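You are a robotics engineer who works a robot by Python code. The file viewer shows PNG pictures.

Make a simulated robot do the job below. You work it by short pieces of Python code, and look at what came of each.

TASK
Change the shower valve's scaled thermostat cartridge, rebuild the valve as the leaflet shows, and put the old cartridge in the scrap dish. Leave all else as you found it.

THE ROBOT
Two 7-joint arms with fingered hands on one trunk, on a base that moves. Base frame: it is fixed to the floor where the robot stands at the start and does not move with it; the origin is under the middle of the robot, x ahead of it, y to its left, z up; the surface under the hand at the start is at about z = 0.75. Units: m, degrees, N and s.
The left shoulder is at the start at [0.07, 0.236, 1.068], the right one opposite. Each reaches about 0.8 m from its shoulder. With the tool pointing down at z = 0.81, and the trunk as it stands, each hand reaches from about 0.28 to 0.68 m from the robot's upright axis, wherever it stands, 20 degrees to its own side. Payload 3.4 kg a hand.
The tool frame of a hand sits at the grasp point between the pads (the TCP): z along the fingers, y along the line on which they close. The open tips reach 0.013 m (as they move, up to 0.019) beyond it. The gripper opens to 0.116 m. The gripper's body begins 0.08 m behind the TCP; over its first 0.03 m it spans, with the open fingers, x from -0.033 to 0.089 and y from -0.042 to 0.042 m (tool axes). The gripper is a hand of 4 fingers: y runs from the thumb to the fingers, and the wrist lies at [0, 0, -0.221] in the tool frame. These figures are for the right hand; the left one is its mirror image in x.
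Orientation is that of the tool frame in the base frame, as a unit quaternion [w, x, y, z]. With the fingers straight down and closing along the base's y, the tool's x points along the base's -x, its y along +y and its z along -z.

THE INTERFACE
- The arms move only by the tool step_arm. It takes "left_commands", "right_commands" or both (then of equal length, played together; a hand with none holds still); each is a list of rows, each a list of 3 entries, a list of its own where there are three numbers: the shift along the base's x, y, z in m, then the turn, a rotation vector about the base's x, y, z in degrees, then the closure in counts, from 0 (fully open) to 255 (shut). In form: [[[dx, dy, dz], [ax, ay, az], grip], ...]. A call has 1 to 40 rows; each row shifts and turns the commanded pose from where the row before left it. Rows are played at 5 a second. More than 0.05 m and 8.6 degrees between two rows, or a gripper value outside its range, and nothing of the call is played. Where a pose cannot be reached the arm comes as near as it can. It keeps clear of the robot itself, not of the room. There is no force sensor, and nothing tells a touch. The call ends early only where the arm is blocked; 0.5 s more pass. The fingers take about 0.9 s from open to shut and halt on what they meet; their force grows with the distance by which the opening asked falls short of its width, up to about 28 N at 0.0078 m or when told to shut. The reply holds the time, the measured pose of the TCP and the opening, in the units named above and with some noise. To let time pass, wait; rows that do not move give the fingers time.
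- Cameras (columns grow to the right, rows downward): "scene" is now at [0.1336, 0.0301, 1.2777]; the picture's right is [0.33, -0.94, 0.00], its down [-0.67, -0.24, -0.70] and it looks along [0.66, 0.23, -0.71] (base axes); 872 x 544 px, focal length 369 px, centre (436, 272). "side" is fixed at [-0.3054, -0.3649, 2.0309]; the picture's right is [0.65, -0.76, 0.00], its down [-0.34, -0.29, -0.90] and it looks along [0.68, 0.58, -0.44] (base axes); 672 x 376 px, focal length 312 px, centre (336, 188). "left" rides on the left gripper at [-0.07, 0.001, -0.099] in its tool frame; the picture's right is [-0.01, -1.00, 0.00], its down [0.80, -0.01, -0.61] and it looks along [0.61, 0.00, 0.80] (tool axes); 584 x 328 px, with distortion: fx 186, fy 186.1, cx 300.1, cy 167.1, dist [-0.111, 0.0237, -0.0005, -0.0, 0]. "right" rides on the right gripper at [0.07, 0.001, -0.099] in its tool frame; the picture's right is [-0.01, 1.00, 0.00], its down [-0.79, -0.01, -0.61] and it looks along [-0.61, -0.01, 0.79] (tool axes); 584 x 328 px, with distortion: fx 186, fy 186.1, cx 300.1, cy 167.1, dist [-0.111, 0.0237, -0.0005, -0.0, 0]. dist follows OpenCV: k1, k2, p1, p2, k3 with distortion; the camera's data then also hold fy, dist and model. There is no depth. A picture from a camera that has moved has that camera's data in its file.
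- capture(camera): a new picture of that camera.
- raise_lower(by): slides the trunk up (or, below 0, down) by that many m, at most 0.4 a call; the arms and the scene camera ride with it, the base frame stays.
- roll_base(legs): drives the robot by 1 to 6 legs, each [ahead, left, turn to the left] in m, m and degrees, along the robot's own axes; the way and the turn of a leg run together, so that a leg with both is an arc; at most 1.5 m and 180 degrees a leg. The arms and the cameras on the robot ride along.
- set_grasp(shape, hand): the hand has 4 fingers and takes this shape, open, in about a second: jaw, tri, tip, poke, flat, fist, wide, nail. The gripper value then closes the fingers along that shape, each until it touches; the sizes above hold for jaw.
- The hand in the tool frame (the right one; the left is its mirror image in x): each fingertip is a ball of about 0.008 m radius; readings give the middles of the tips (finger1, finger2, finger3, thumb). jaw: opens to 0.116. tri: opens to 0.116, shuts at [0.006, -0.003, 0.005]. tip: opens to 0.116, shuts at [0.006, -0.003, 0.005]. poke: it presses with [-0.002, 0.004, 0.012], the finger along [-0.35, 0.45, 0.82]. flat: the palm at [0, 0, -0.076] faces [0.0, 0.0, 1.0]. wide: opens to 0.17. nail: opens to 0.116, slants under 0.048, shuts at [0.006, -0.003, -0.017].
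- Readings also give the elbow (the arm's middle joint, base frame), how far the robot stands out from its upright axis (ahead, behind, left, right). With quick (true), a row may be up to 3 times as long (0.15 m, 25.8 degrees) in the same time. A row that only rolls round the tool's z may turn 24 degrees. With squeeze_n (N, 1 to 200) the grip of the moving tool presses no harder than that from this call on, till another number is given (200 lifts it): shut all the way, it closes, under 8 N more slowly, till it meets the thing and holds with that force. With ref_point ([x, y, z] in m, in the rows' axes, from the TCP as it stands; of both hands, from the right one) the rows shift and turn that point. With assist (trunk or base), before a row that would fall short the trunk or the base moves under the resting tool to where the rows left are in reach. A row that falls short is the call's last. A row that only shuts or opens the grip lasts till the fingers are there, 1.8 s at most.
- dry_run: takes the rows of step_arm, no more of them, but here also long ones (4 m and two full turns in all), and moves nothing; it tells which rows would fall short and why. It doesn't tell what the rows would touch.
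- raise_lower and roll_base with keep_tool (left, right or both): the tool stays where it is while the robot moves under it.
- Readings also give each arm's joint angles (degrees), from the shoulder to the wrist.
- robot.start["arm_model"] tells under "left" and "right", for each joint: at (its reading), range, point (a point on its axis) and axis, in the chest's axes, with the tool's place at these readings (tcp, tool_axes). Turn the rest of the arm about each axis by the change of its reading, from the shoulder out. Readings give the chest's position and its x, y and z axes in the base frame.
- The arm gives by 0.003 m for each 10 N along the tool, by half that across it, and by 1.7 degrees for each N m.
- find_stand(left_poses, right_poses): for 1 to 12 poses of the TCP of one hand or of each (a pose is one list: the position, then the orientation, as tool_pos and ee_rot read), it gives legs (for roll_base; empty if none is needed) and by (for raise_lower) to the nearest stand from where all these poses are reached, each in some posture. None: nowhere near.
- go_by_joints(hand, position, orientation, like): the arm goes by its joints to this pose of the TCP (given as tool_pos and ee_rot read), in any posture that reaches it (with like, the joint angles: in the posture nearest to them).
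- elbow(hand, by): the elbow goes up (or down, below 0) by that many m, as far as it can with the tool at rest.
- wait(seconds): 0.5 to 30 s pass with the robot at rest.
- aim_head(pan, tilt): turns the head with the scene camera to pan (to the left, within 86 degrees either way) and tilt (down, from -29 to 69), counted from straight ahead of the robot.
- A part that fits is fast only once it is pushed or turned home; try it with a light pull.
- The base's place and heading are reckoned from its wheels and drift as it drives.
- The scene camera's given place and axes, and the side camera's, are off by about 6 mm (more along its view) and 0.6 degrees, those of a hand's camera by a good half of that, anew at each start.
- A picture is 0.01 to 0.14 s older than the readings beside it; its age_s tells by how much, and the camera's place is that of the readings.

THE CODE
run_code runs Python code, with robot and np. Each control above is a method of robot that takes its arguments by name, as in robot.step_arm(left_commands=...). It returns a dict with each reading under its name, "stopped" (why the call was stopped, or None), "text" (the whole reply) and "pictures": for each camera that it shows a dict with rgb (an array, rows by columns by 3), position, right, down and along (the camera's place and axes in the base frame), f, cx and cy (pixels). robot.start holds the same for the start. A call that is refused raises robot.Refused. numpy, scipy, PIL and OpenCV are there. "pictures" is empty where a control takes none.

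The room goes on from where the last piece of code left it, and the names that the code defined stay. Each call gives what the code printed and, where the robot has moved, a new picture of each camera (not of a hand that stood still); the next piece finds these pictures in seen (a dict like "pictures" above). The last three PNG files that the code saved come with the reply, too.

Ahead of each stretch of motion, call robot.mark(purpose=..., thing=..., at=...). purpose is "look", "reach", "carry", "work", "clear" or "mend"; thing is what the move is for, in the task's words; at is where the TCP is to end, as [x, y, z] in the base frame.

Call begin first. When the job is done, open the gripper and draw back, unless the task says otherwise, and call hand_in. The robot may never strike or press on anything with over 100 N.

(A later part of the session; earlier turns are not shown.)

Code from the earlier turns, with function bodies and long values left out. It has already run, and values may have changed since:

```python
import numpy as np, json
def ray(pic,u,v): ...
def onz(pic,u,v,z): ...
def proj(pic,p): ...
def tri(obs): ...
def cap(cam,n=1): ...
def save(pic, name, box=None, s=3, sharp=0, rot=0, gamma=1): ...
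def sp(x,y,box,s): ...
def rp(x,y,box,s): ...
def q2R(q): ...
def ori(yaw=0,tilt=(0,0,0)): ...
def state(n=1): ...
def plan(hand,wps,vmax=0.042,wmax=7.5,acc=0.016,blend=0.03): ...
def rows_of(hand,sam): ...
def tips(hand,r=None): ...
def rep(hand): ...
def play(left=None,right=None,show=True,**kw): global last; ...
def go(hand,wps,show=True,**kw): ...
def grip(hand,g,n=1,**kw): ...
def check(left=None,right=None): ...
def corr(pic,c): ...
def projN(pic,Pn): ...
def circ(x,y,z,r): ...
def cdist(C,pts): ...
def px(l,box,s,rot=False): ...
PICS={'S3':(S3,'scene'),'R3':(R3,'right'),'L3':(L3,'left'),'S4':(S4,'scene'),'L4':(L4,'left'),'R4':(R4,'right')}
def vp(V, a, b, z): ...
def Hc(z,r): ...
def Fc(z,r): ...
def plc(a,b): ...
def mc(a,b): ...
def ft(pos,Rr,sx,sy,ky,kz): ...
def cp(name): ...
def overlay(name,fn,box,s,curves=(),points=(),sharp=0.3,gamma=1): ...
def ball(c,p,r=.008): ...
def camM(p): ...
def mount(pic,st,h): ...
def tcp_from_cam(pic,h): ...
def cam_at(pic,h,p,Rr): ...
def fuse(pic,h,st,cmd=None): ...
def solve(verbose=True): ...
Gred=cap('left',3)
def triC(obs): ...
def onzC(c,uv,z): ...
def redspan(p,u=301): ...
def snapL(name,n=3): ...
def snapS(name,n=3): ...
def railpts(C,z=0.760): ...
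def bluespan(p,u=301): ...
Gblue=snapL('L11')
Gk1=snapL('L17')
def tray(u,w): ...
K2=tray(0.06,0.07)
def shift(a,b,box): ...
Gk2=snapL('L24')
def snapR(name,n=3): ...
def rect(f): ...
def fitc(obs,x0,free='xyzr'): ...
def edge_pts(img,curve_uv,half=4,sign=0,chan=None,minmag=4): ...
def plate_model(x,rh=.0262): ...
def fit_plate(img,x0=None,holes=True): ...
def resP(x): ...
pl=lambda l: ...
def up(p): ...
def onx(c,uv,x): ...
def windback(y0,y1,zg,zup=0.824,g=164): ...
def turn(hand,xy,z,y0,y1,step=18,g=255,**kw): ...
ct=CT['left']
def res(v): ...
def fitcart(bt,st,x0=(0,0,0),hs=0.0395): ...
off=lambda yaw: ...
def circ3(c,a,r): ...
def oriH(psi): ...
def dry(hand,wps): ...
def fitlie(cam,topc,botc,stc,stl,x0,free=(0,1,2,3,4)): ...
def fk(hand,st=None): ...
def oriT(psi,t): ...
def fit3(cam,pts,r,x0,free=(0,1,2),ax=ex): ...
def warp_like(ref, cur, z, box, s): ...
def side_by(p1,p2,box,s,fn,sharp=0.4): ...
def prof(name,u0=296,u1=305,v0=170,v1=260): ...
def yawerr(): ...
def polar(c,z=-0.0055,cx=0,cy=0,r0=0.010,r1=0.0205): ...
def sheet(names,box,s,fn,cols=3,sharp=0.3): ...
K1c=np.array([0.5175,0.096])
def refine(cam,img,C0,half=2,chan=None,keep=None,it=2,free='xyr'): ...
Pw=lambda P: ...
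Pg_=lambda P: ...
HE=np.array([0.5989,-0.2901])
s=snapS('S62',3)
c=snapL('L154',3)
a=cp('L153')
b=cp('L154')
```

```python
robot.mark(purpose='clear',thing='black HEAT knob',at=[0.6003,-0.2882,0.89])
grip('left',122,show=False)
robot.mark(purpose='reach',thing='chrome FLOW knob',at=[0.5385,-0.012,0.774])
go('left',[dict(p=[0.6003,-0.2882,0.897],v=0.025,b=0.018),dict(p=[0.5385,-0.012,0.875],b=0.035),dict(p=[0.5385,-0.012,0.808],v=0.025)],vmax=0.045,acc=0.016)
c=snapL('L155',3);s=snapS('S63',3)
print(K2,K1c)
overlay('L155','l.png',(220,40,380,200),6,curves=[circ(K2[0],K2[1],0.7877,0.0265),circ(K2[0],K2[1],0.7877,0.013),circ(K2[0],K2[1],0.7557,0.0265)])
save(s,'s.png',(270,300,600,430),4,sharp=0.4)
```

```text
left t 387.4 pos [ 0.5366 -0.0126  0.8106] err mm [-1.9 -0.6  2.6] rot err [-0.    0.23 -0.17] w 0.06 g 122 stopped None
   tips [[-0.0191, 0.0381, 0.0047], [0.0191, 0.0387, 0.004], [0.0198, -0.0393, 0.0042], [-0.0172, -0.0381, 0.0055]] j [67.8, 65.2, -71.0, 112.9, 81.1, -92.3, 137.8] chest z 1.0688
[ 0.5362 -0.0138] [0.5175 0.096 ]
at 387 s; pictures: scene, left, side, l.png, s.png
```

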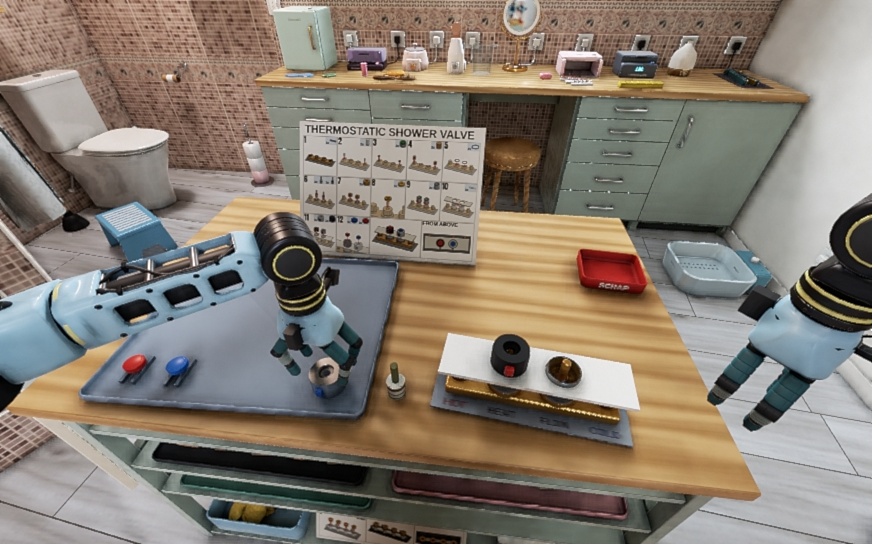

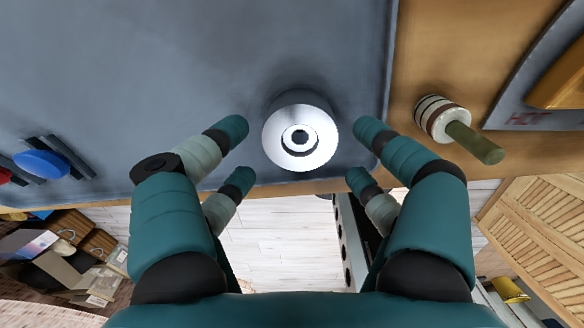

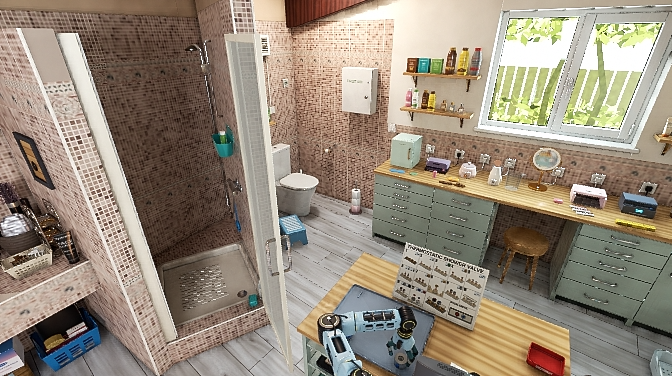

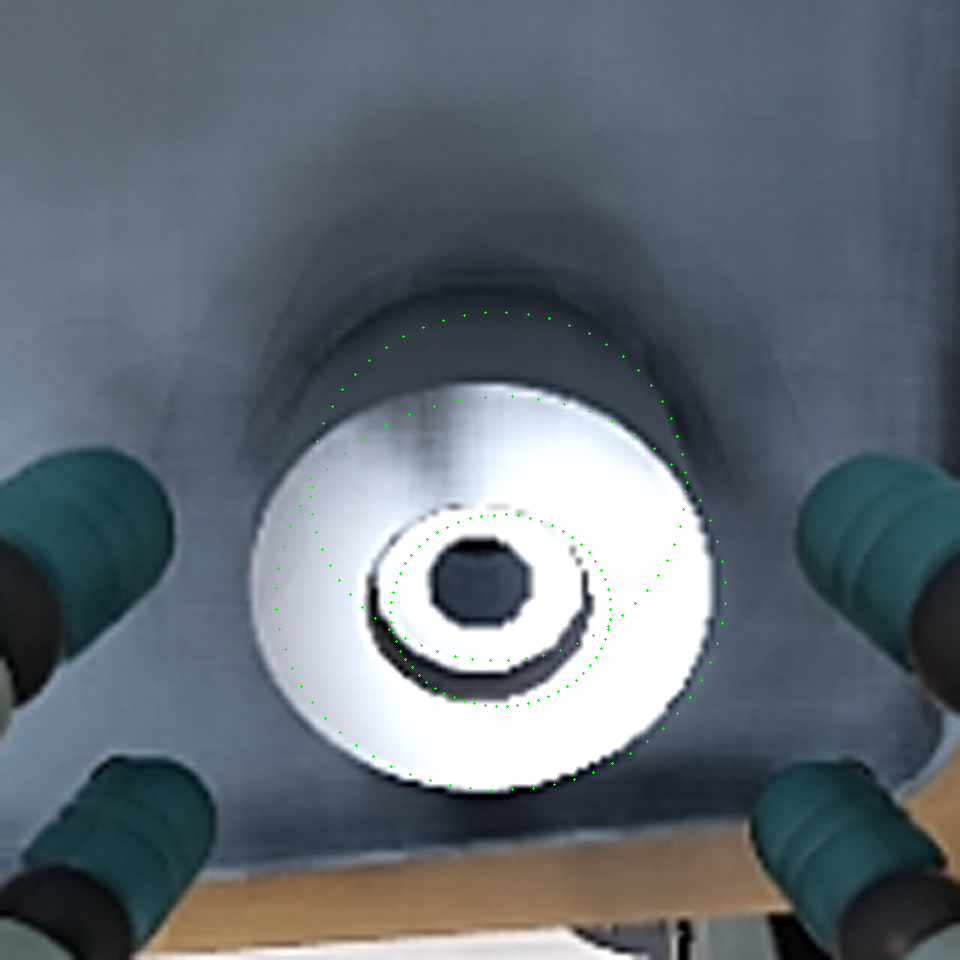

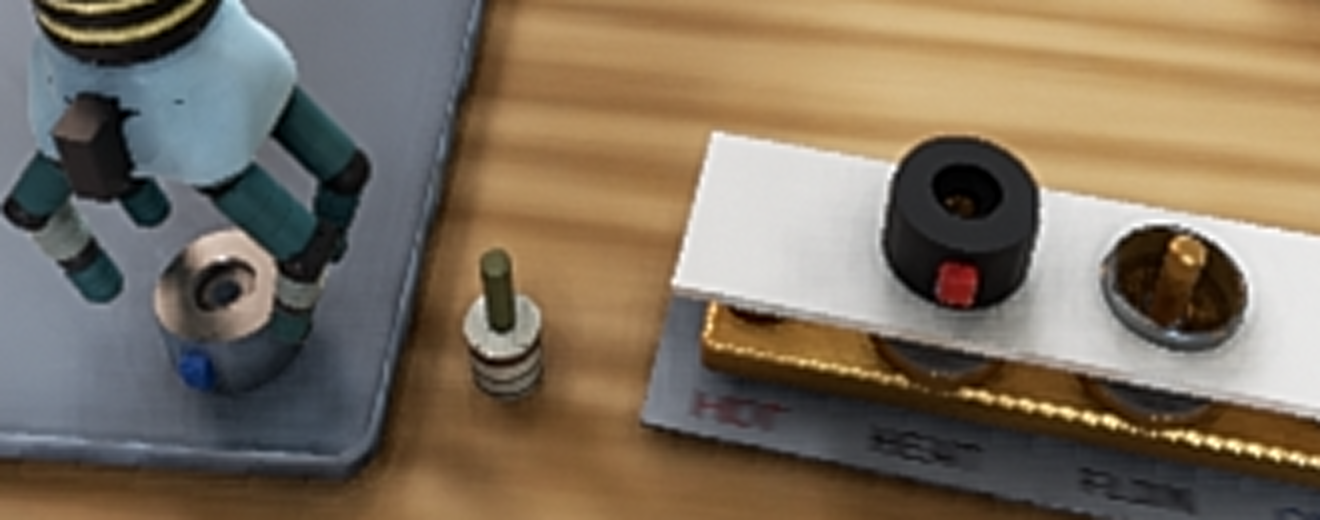

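```python
c=cp('L155');cc=dict(ct);cc['rgb']=c['rgb']
pts=np.array([(250,585),(713,583),(482,383),(482,792),(320,438),(645,440),(320,733),(648,728)])/6+np.array([220,40])+(0.5/6-0.5)
print(fitc([(cc,pts)],[0,0,0.022,0.0265],'xyz'), fitc([(cc,pts)],[0,0,0.022,0.0265],'xyr'))
# tab direction
s=cp('S60')
k=np.array([0.5368,-0.012])
ptsT=[[k[0]-0.029*np.cos(np.radians(a)),k[1]-0.029*np.sin(np.radians(a)),0.7557+0.018] for a in (-13,2,17)]
overlay('S60','s.png',(295,345,360,410),14,curves=[circ(*k,0.7877,0.0265)],points=ptsT)
ptsT=[[HE[0]-0.029*np.cos(np.radians(a)),HE[1]-0.029*np.sin(np.radians(a)),0.828+0.018] for a in (-13,2,17)]
overlay('S63','s2.png',(478,325,543,390),14,curves=[circ(*HE,0.860,0.0265)],points=ptsT)
save(cp('S5'),'s3.png',None,1.5)
```

```text
(array([-0.0016,  0.0005,  0.0184,  0.0265]), 0.15) (array([0.0005, 0.0005, 0.022 , 0.0273]), 0.15)
at 387 s; pictures: s.png, s2.png, s3.png
```

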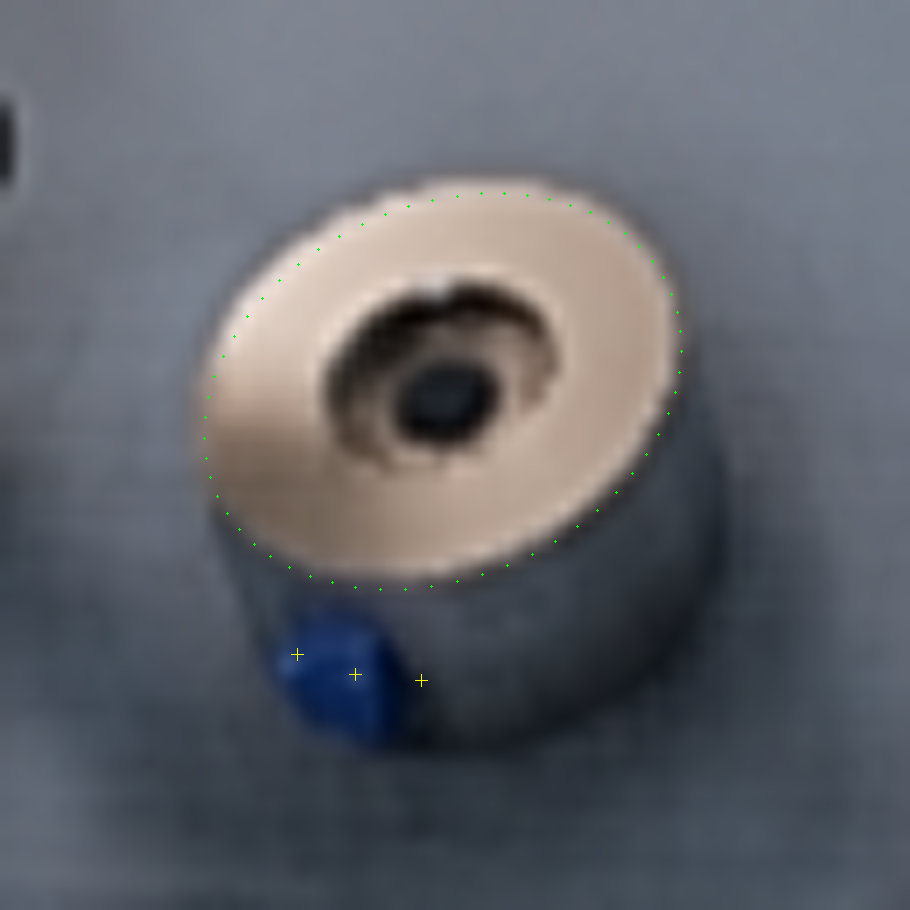

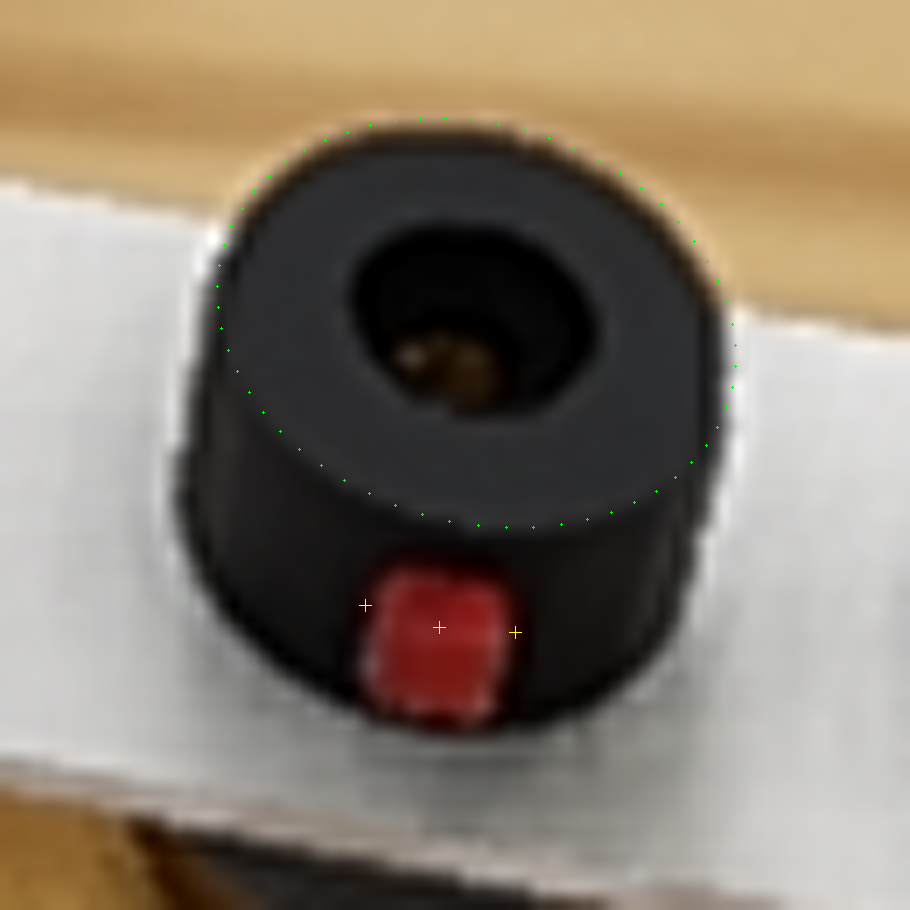

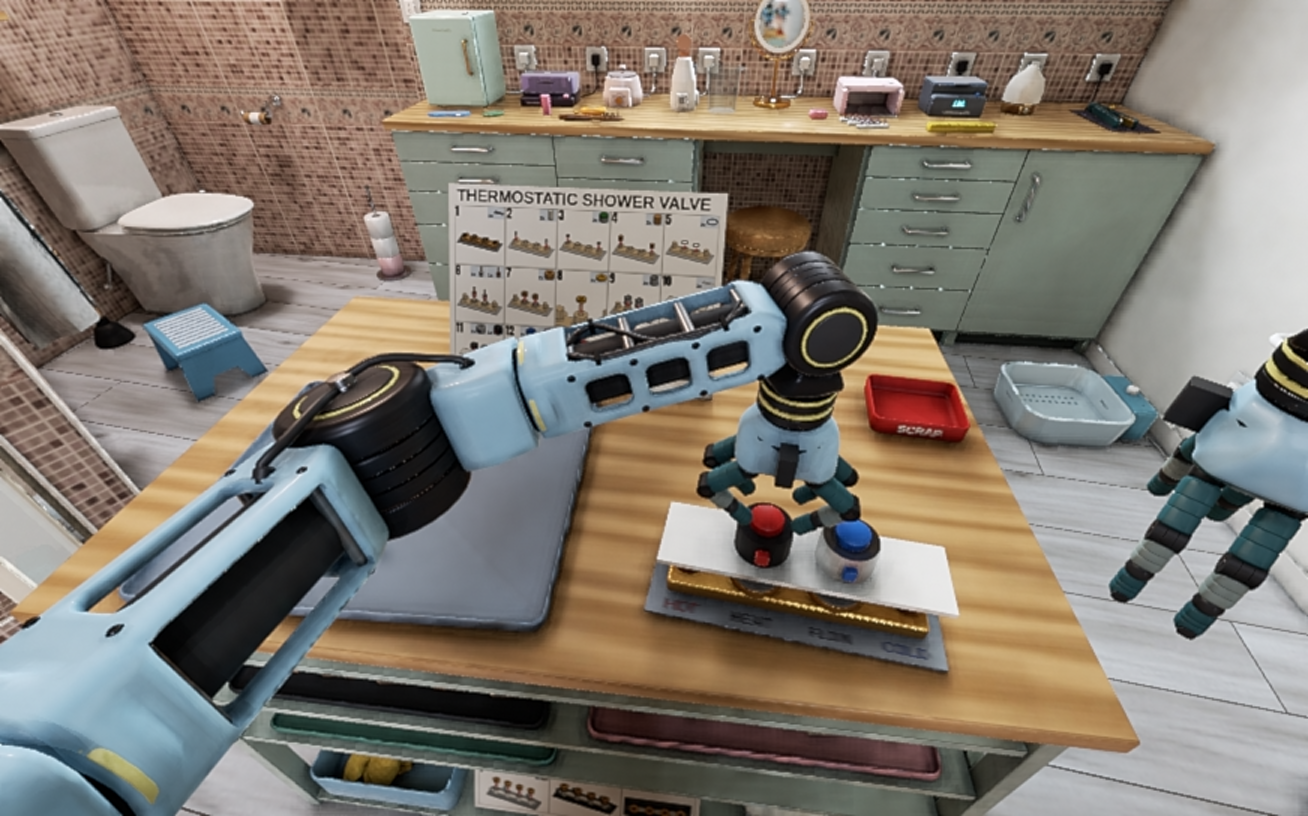

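```python
go('left',[dict(p=[0.538,-0.0117,0.773],g=135,v=0.014)],acc=0.01,show=False)
grip('left',255,squeeze_n=13)
c=snapL('L156',3)
sheet([Gk2,'L153','L156'],(240,70,360,215),4,'l.png',3)
```

```text
left t 390.0 pos [ 0.5342 -0.0122  0.7731] err mm [-3.8 -0.5  0.1] rot err [-0.    0.23 -0.17] w 0.0392 g 255 stopped None
   tips [[-0.0186, 0.0291, 0.0054], [0.0189, 0.0268, 0.0054], [0.0186, -0.0262, 0.0043], [-0.0189, -0.0279, 0.0044]] j [64.0, 64.7, -72.9, 111.8, 77.5, -87.9, 137.5] chest z 1.0687
at 390 s; pictures: scene, left, side, l.png
```

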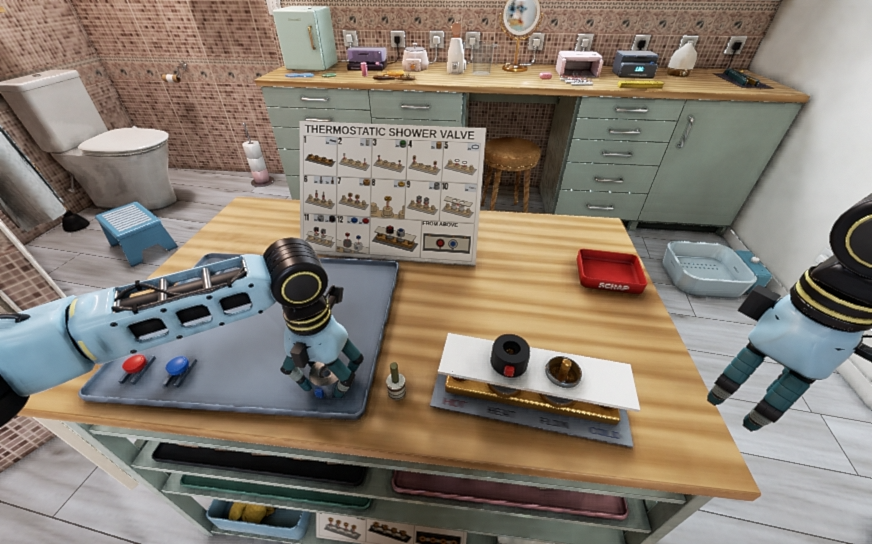

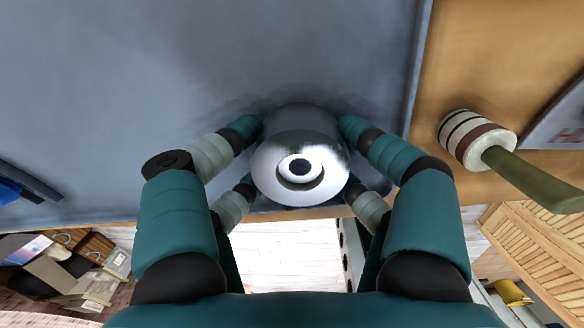

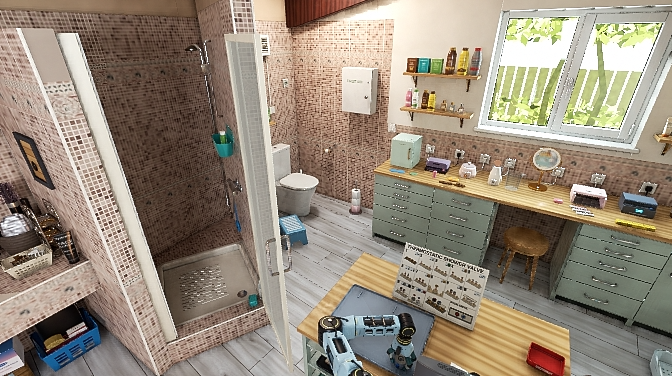

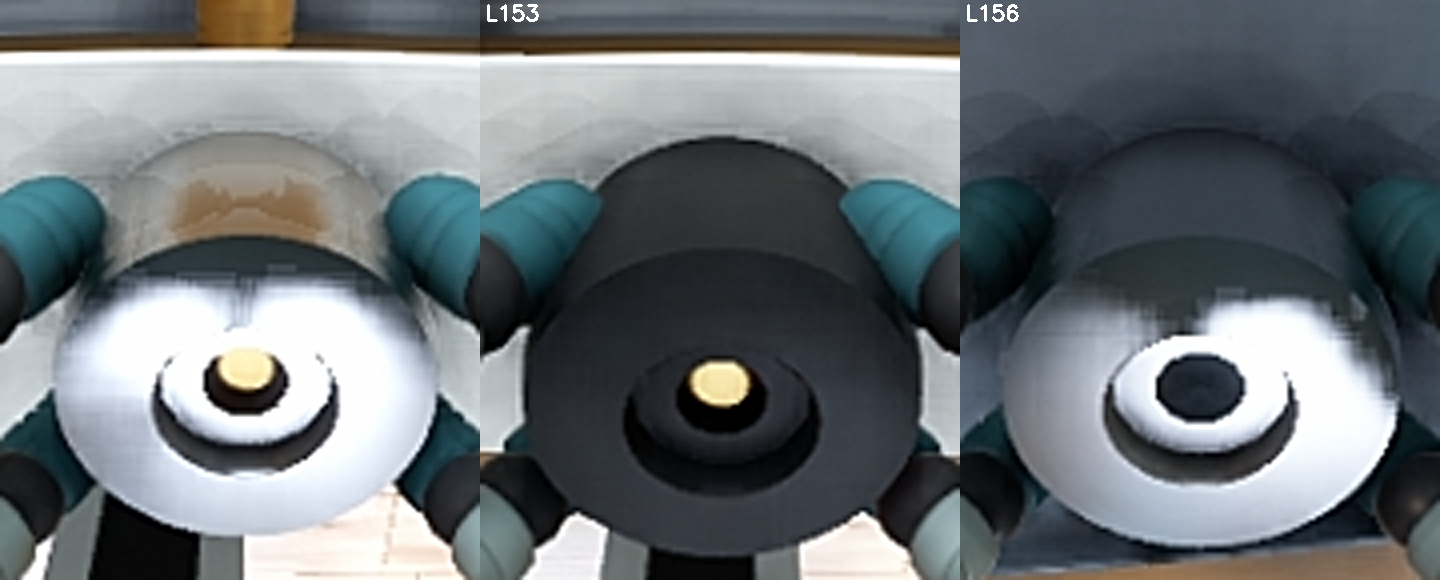

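```python
robot.mark(purpose='carry',thing='chrome FLOW knob',at=[0.6025,-0.368,0.845])
wps=[dict(p=[0.538,-0.0117,0.85],v=0.025),dict(p=[0.565,-0.16,0.902]),dict(p=[0.6025,-0.368,0.902],b=0.02),dict(p=[0.6025,-0.368,0.871],v=0.012)]
go('left',wps,vmax=0.036,acc=0.010)
c=snapL('L157',3);s=snapS('S64',3)
sheet([Gk2,'L150','L157'],(240,70,360,215),4,'l.png',3)
save(s,'s.png',(480,310,630,430),7,sharp=0.4)
print(fk('left')-np.array([-0.0024,-0.0013,0.002]))
```

```text
left t 395.1 pos [ 0.6009 -0.3685  0.8718] err mm [-1.6 -0.5  0.8] rot err [ 0.11  0.12 -0.28] w 0.0389 g 255 stopped None
   tips [[-0.0192, 0.0284, 0.005], [0.0189, 0.0268, 0.0054], [0.0186, -0.0242, 0.0039], [-0.0189, -0.0275, 0.0034]] j [85.5, -6.3, -78.5, 58.8, 79.9, -97.8, 155.8] chest z 1.0738
[ 0.5999 -0.37    0.8712]
at 395 s; pictures: scene, left, side, l.png, s.png
```

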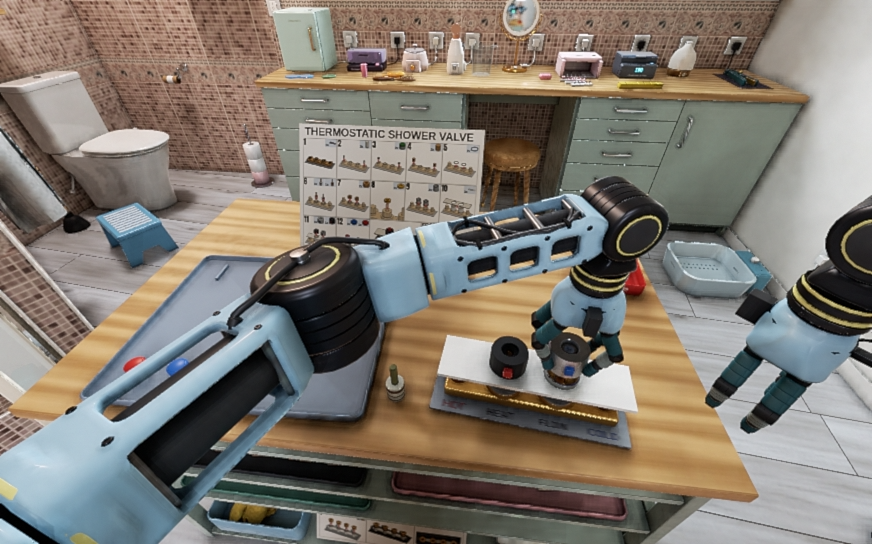

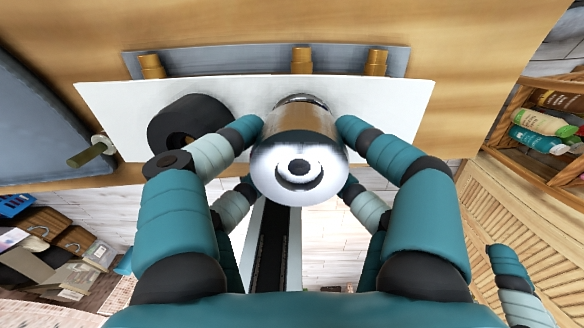

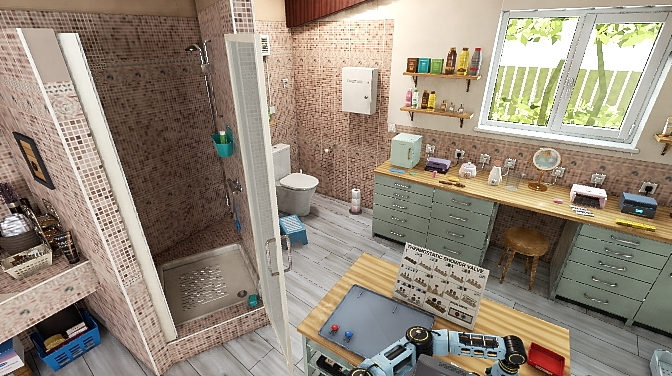

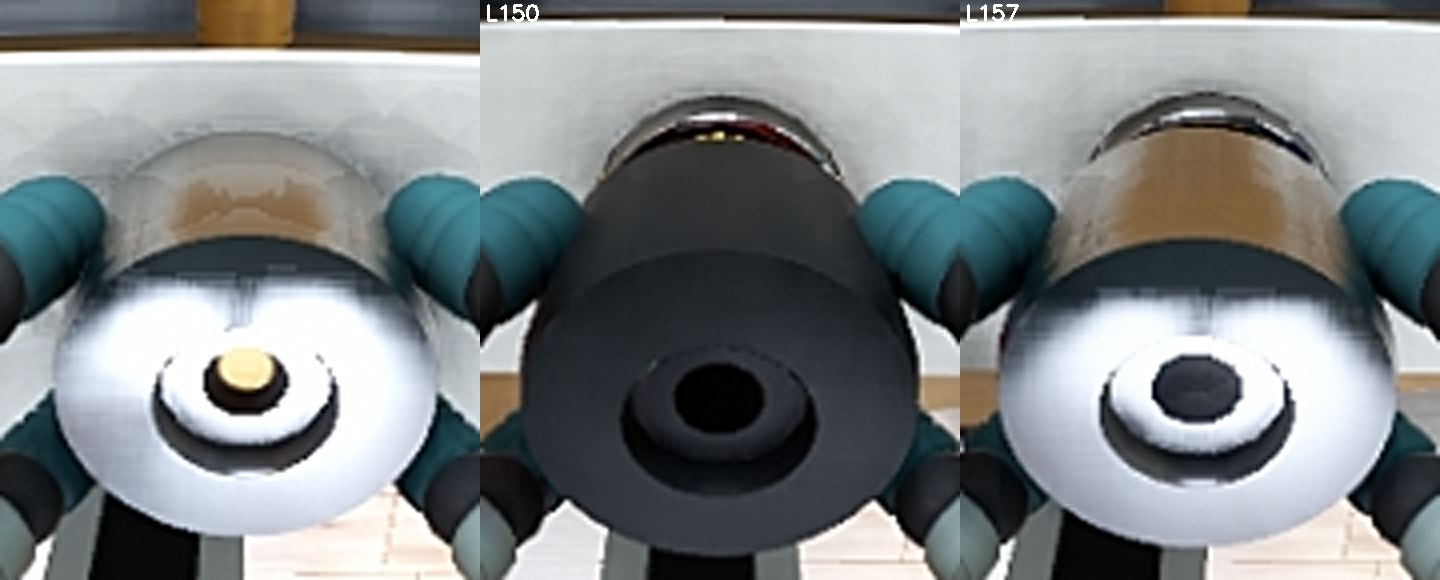

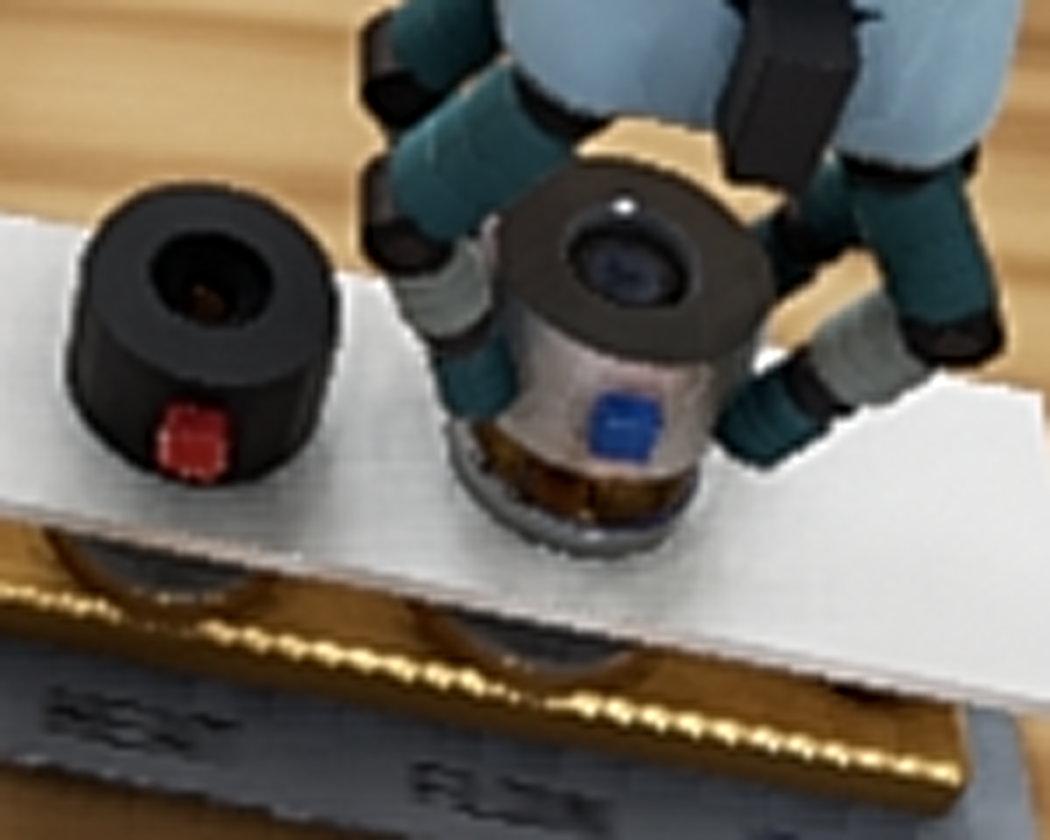

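```python
robot.mark(purpose='work',thing='chrome FLOW knob',at=[0.602,-0.3693,0.844])
go('left',[dict(p=[0.602,-0.3693,0.868],v=0.003,b=0.001),dict(p=[0.602,-0.3693,0.853],v=0.004)],acc=0.004)
c=snapL('L158',3)
sheet([Gk2,'L157','L158'],(240,70,360,215),4,'l.png',3)
print(fk('left')-np.array([-0.0024,-0.0013,0.002]))
```

```text
left t 396.7 pos [ 0.5998 -0.3699  0.8542] err mm [-2.2 -0.6  1.2] rot err [ 0.11  0.23 -0.28] w 0.039 g 255 stopped None
   tips [[-0.0192, 0.0284, 0.005], [0.0191, 0.0259, 0.0055], [0.0186, -0.0242, 0.0039], [-0.0189, -0.0275, 0.0034]] j [83.7, -6.3, -79.4, 59.0, 78.7, -96.3, 155.9] chest z 1.0739
[ 0.5992 -0.3712  0.8539]
at 397 s; pictures: scene, left, side, l.png
```

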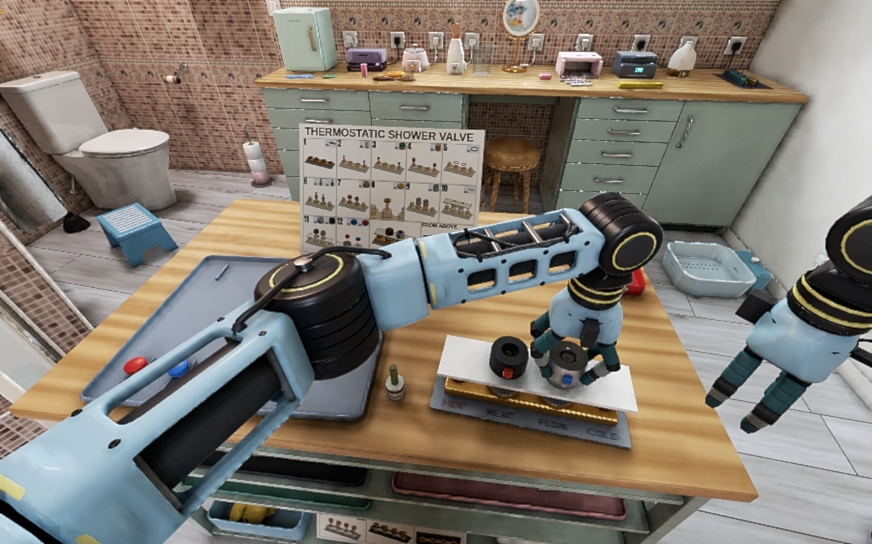

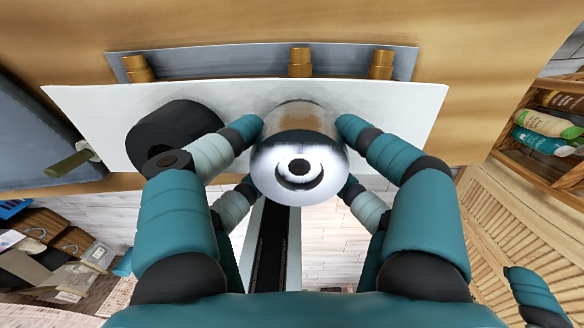

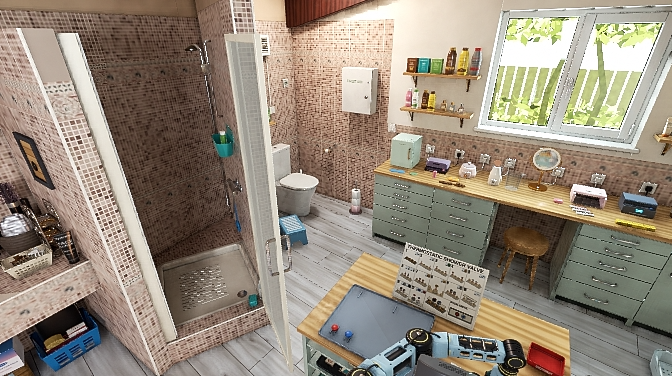

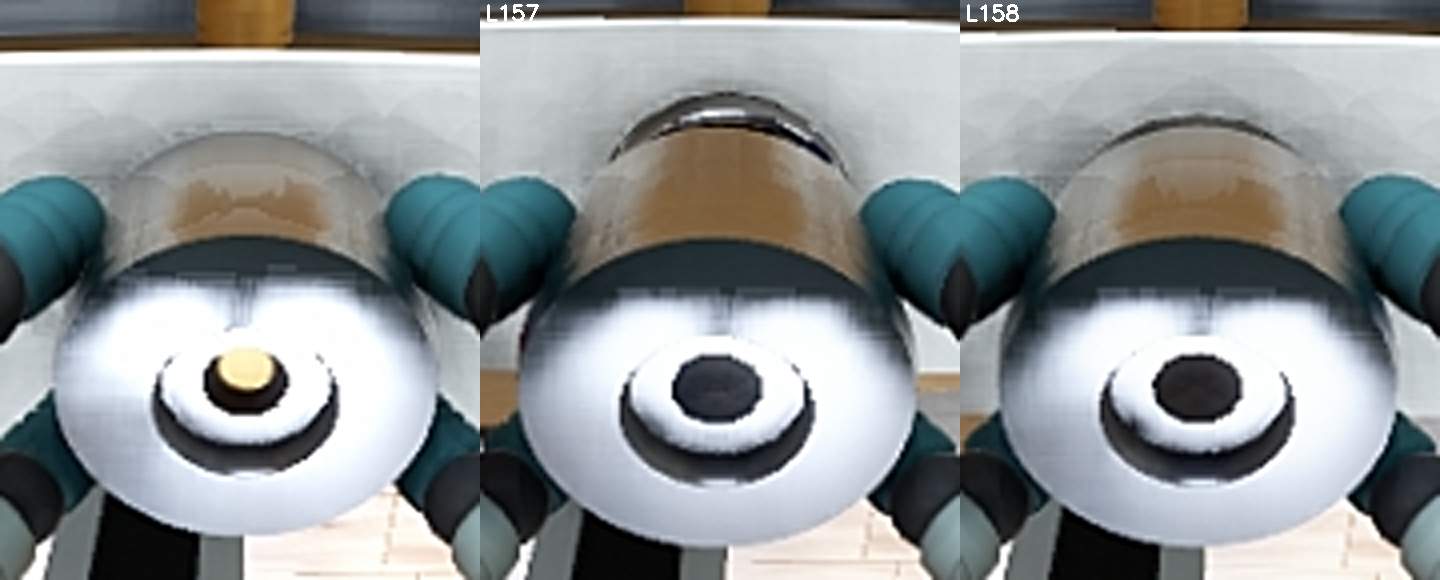

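```python
go('left',[dict(p=[0.602,-0.3693,0.838],v=0.003)],acc=0.004)
c=snapL('L159',3)
sheet([Gk2,'L158','L159'],(240,70,360,215),4,'l.png',3)
print(fk('left')-np.array([-0.0024,-0.0013,0.002]))
s=snapS('S65',3);save(s,'s.png',(480,310,630,430),7,sharp=0.4)
```

```text
left t 398.2 pos [ 0.6003 -0.3707  0.8432] err mm [-1.7 -1.4  5.2] rot err [ 0.11  0.23 -0.17] w 0.0352 g 255 stopped None
   tips [[-0.0188, 0.0235, 0.0045], [0.0189, 0.0212, 0.0046], [0.0188, -0.022, 0.0033], [-0.0184, -0.0226, 0.0027]] j [82.5, -6.6, -79.9, 58.1, 77.9, -95.3, 155.4] chest z 1.0734
[ 0.601  -0.3705  0.8421]
at 398 s; pictures: scene, left, side, l.png, s.png
```

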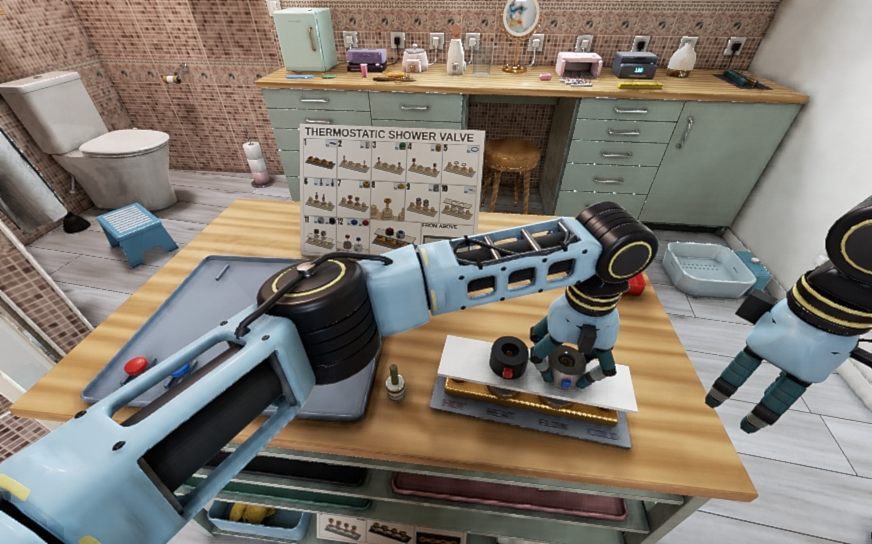

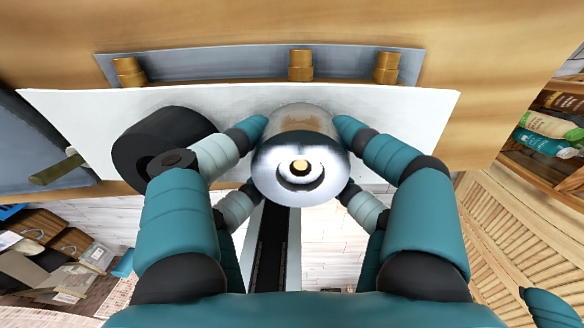

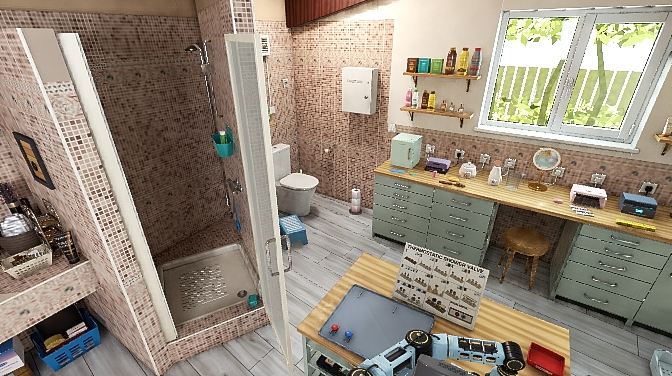

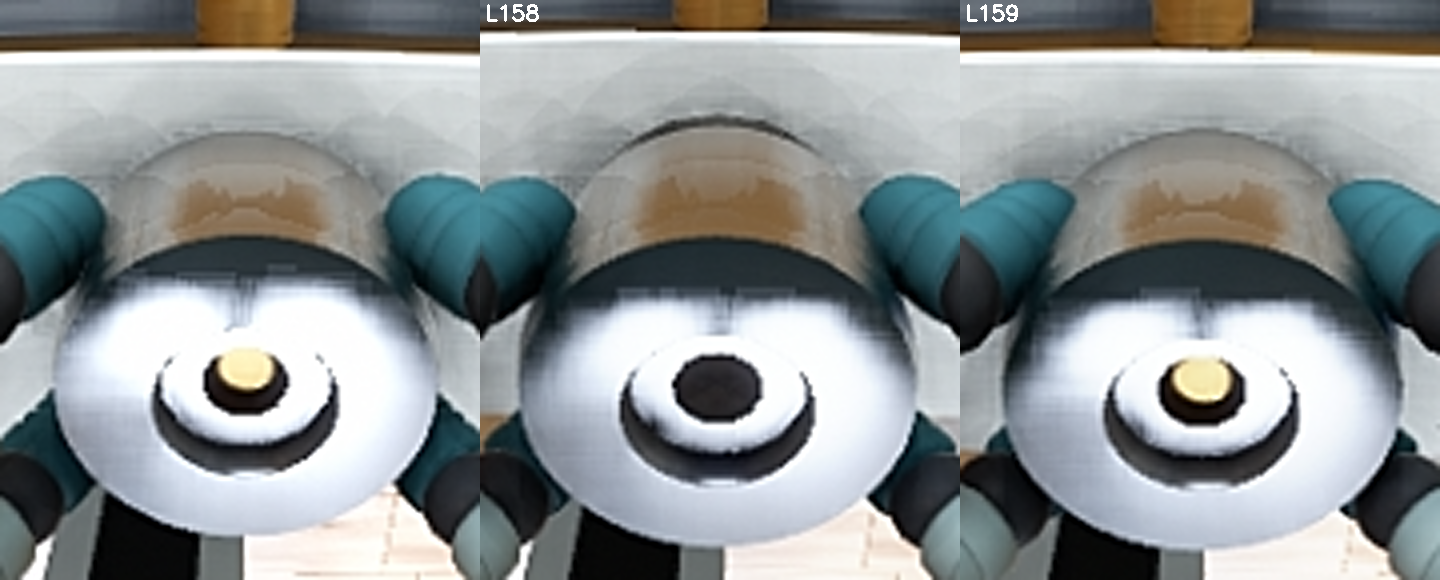

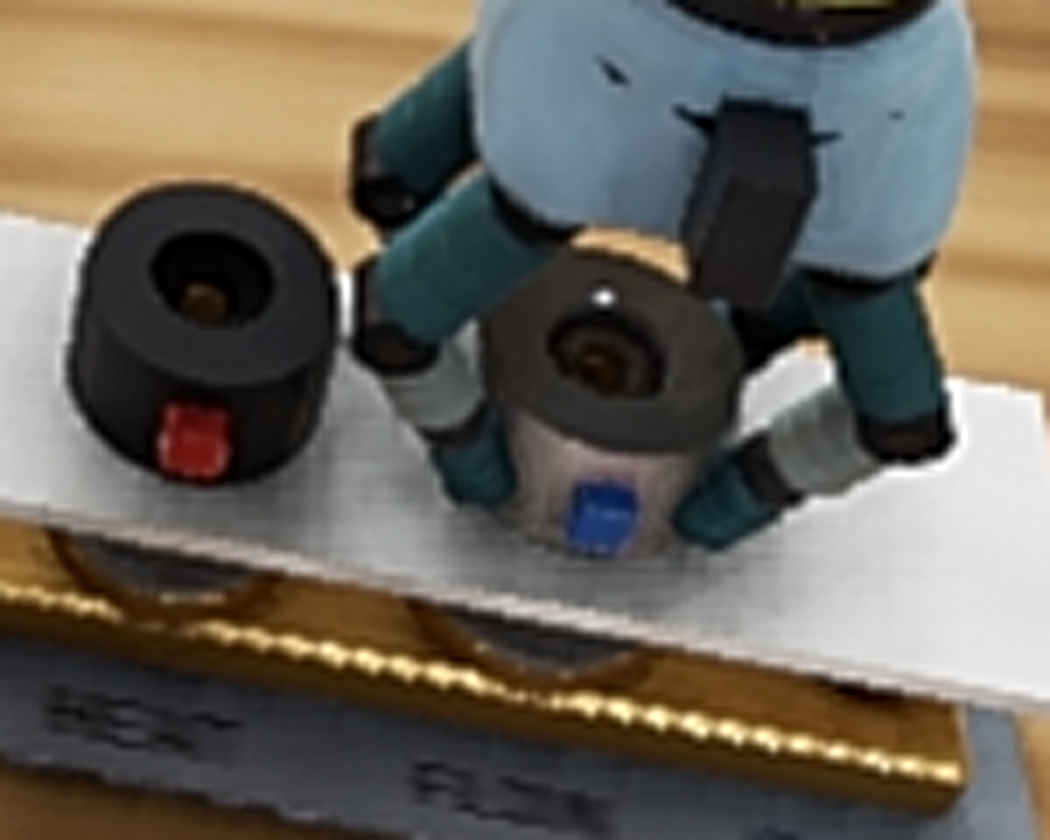

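```python
go('left',[dict(p=[0.602,-0.3697,0.8455],v=0.003)],acc=0.004)
c=snapL('L160',3)
print(fk('left')-np.array([-0.0024,-0.0013,0.002]))
a=cp('L159');b=cp('L160')
print('stem',shift(a,b,(292,156,310,174)),'knob rim',shift(a,b,(275,95,325,140)))
sheet([Gk2,'L159','L160'],(240,70,360,215),4,'l.png',3)
print([n for n in PICS if n.startswith('L')][:25])
sheet([Gred,Gblue]+[n for n in PICS if n.startswith('L')][5:15],(220,80,380,240),2.2,'caps.png',4)
```

```text
left t 399.0 pos [ 0.601  -0.3706  0.8437] err mm [-1.  -0.9 -1.8] rot err [-0.01  0.46 -0.05] w 0.0351 g 255 stopped None
   tips [[-0.0188, 0.0235, 0.0045], [0.0189, 0.0212, 0.0046], [0.0188, -0.022, 0.0033], [-0.0184, -0.0226, 0.0027]] j [82.7, -6.6, -79.7, 58.4, 78.0, -95.6, 155.6] chest z 1.0722
[ 0.6005 -0.3704  0.843 ]
stem (array([-0.0387, -0.9178], dtype=float32), 0.991) knob rim (array([-0.0139, -0.1914], dtype=float32), 0.989)
['L3', 'L4', 'L5', 'LT', 'L7', 'L8', 'L9', 'L10', 'L11', 'L12', 'L13', 'L14', 'L15', 'L16', 'L17', 'L18', 'L19', 'L20', 'L21', 'L22', 'L23', 'L24', 'L25', 'L27', 'L29']
at 399 s; pictures: scene, side, l.png, caps.png
```

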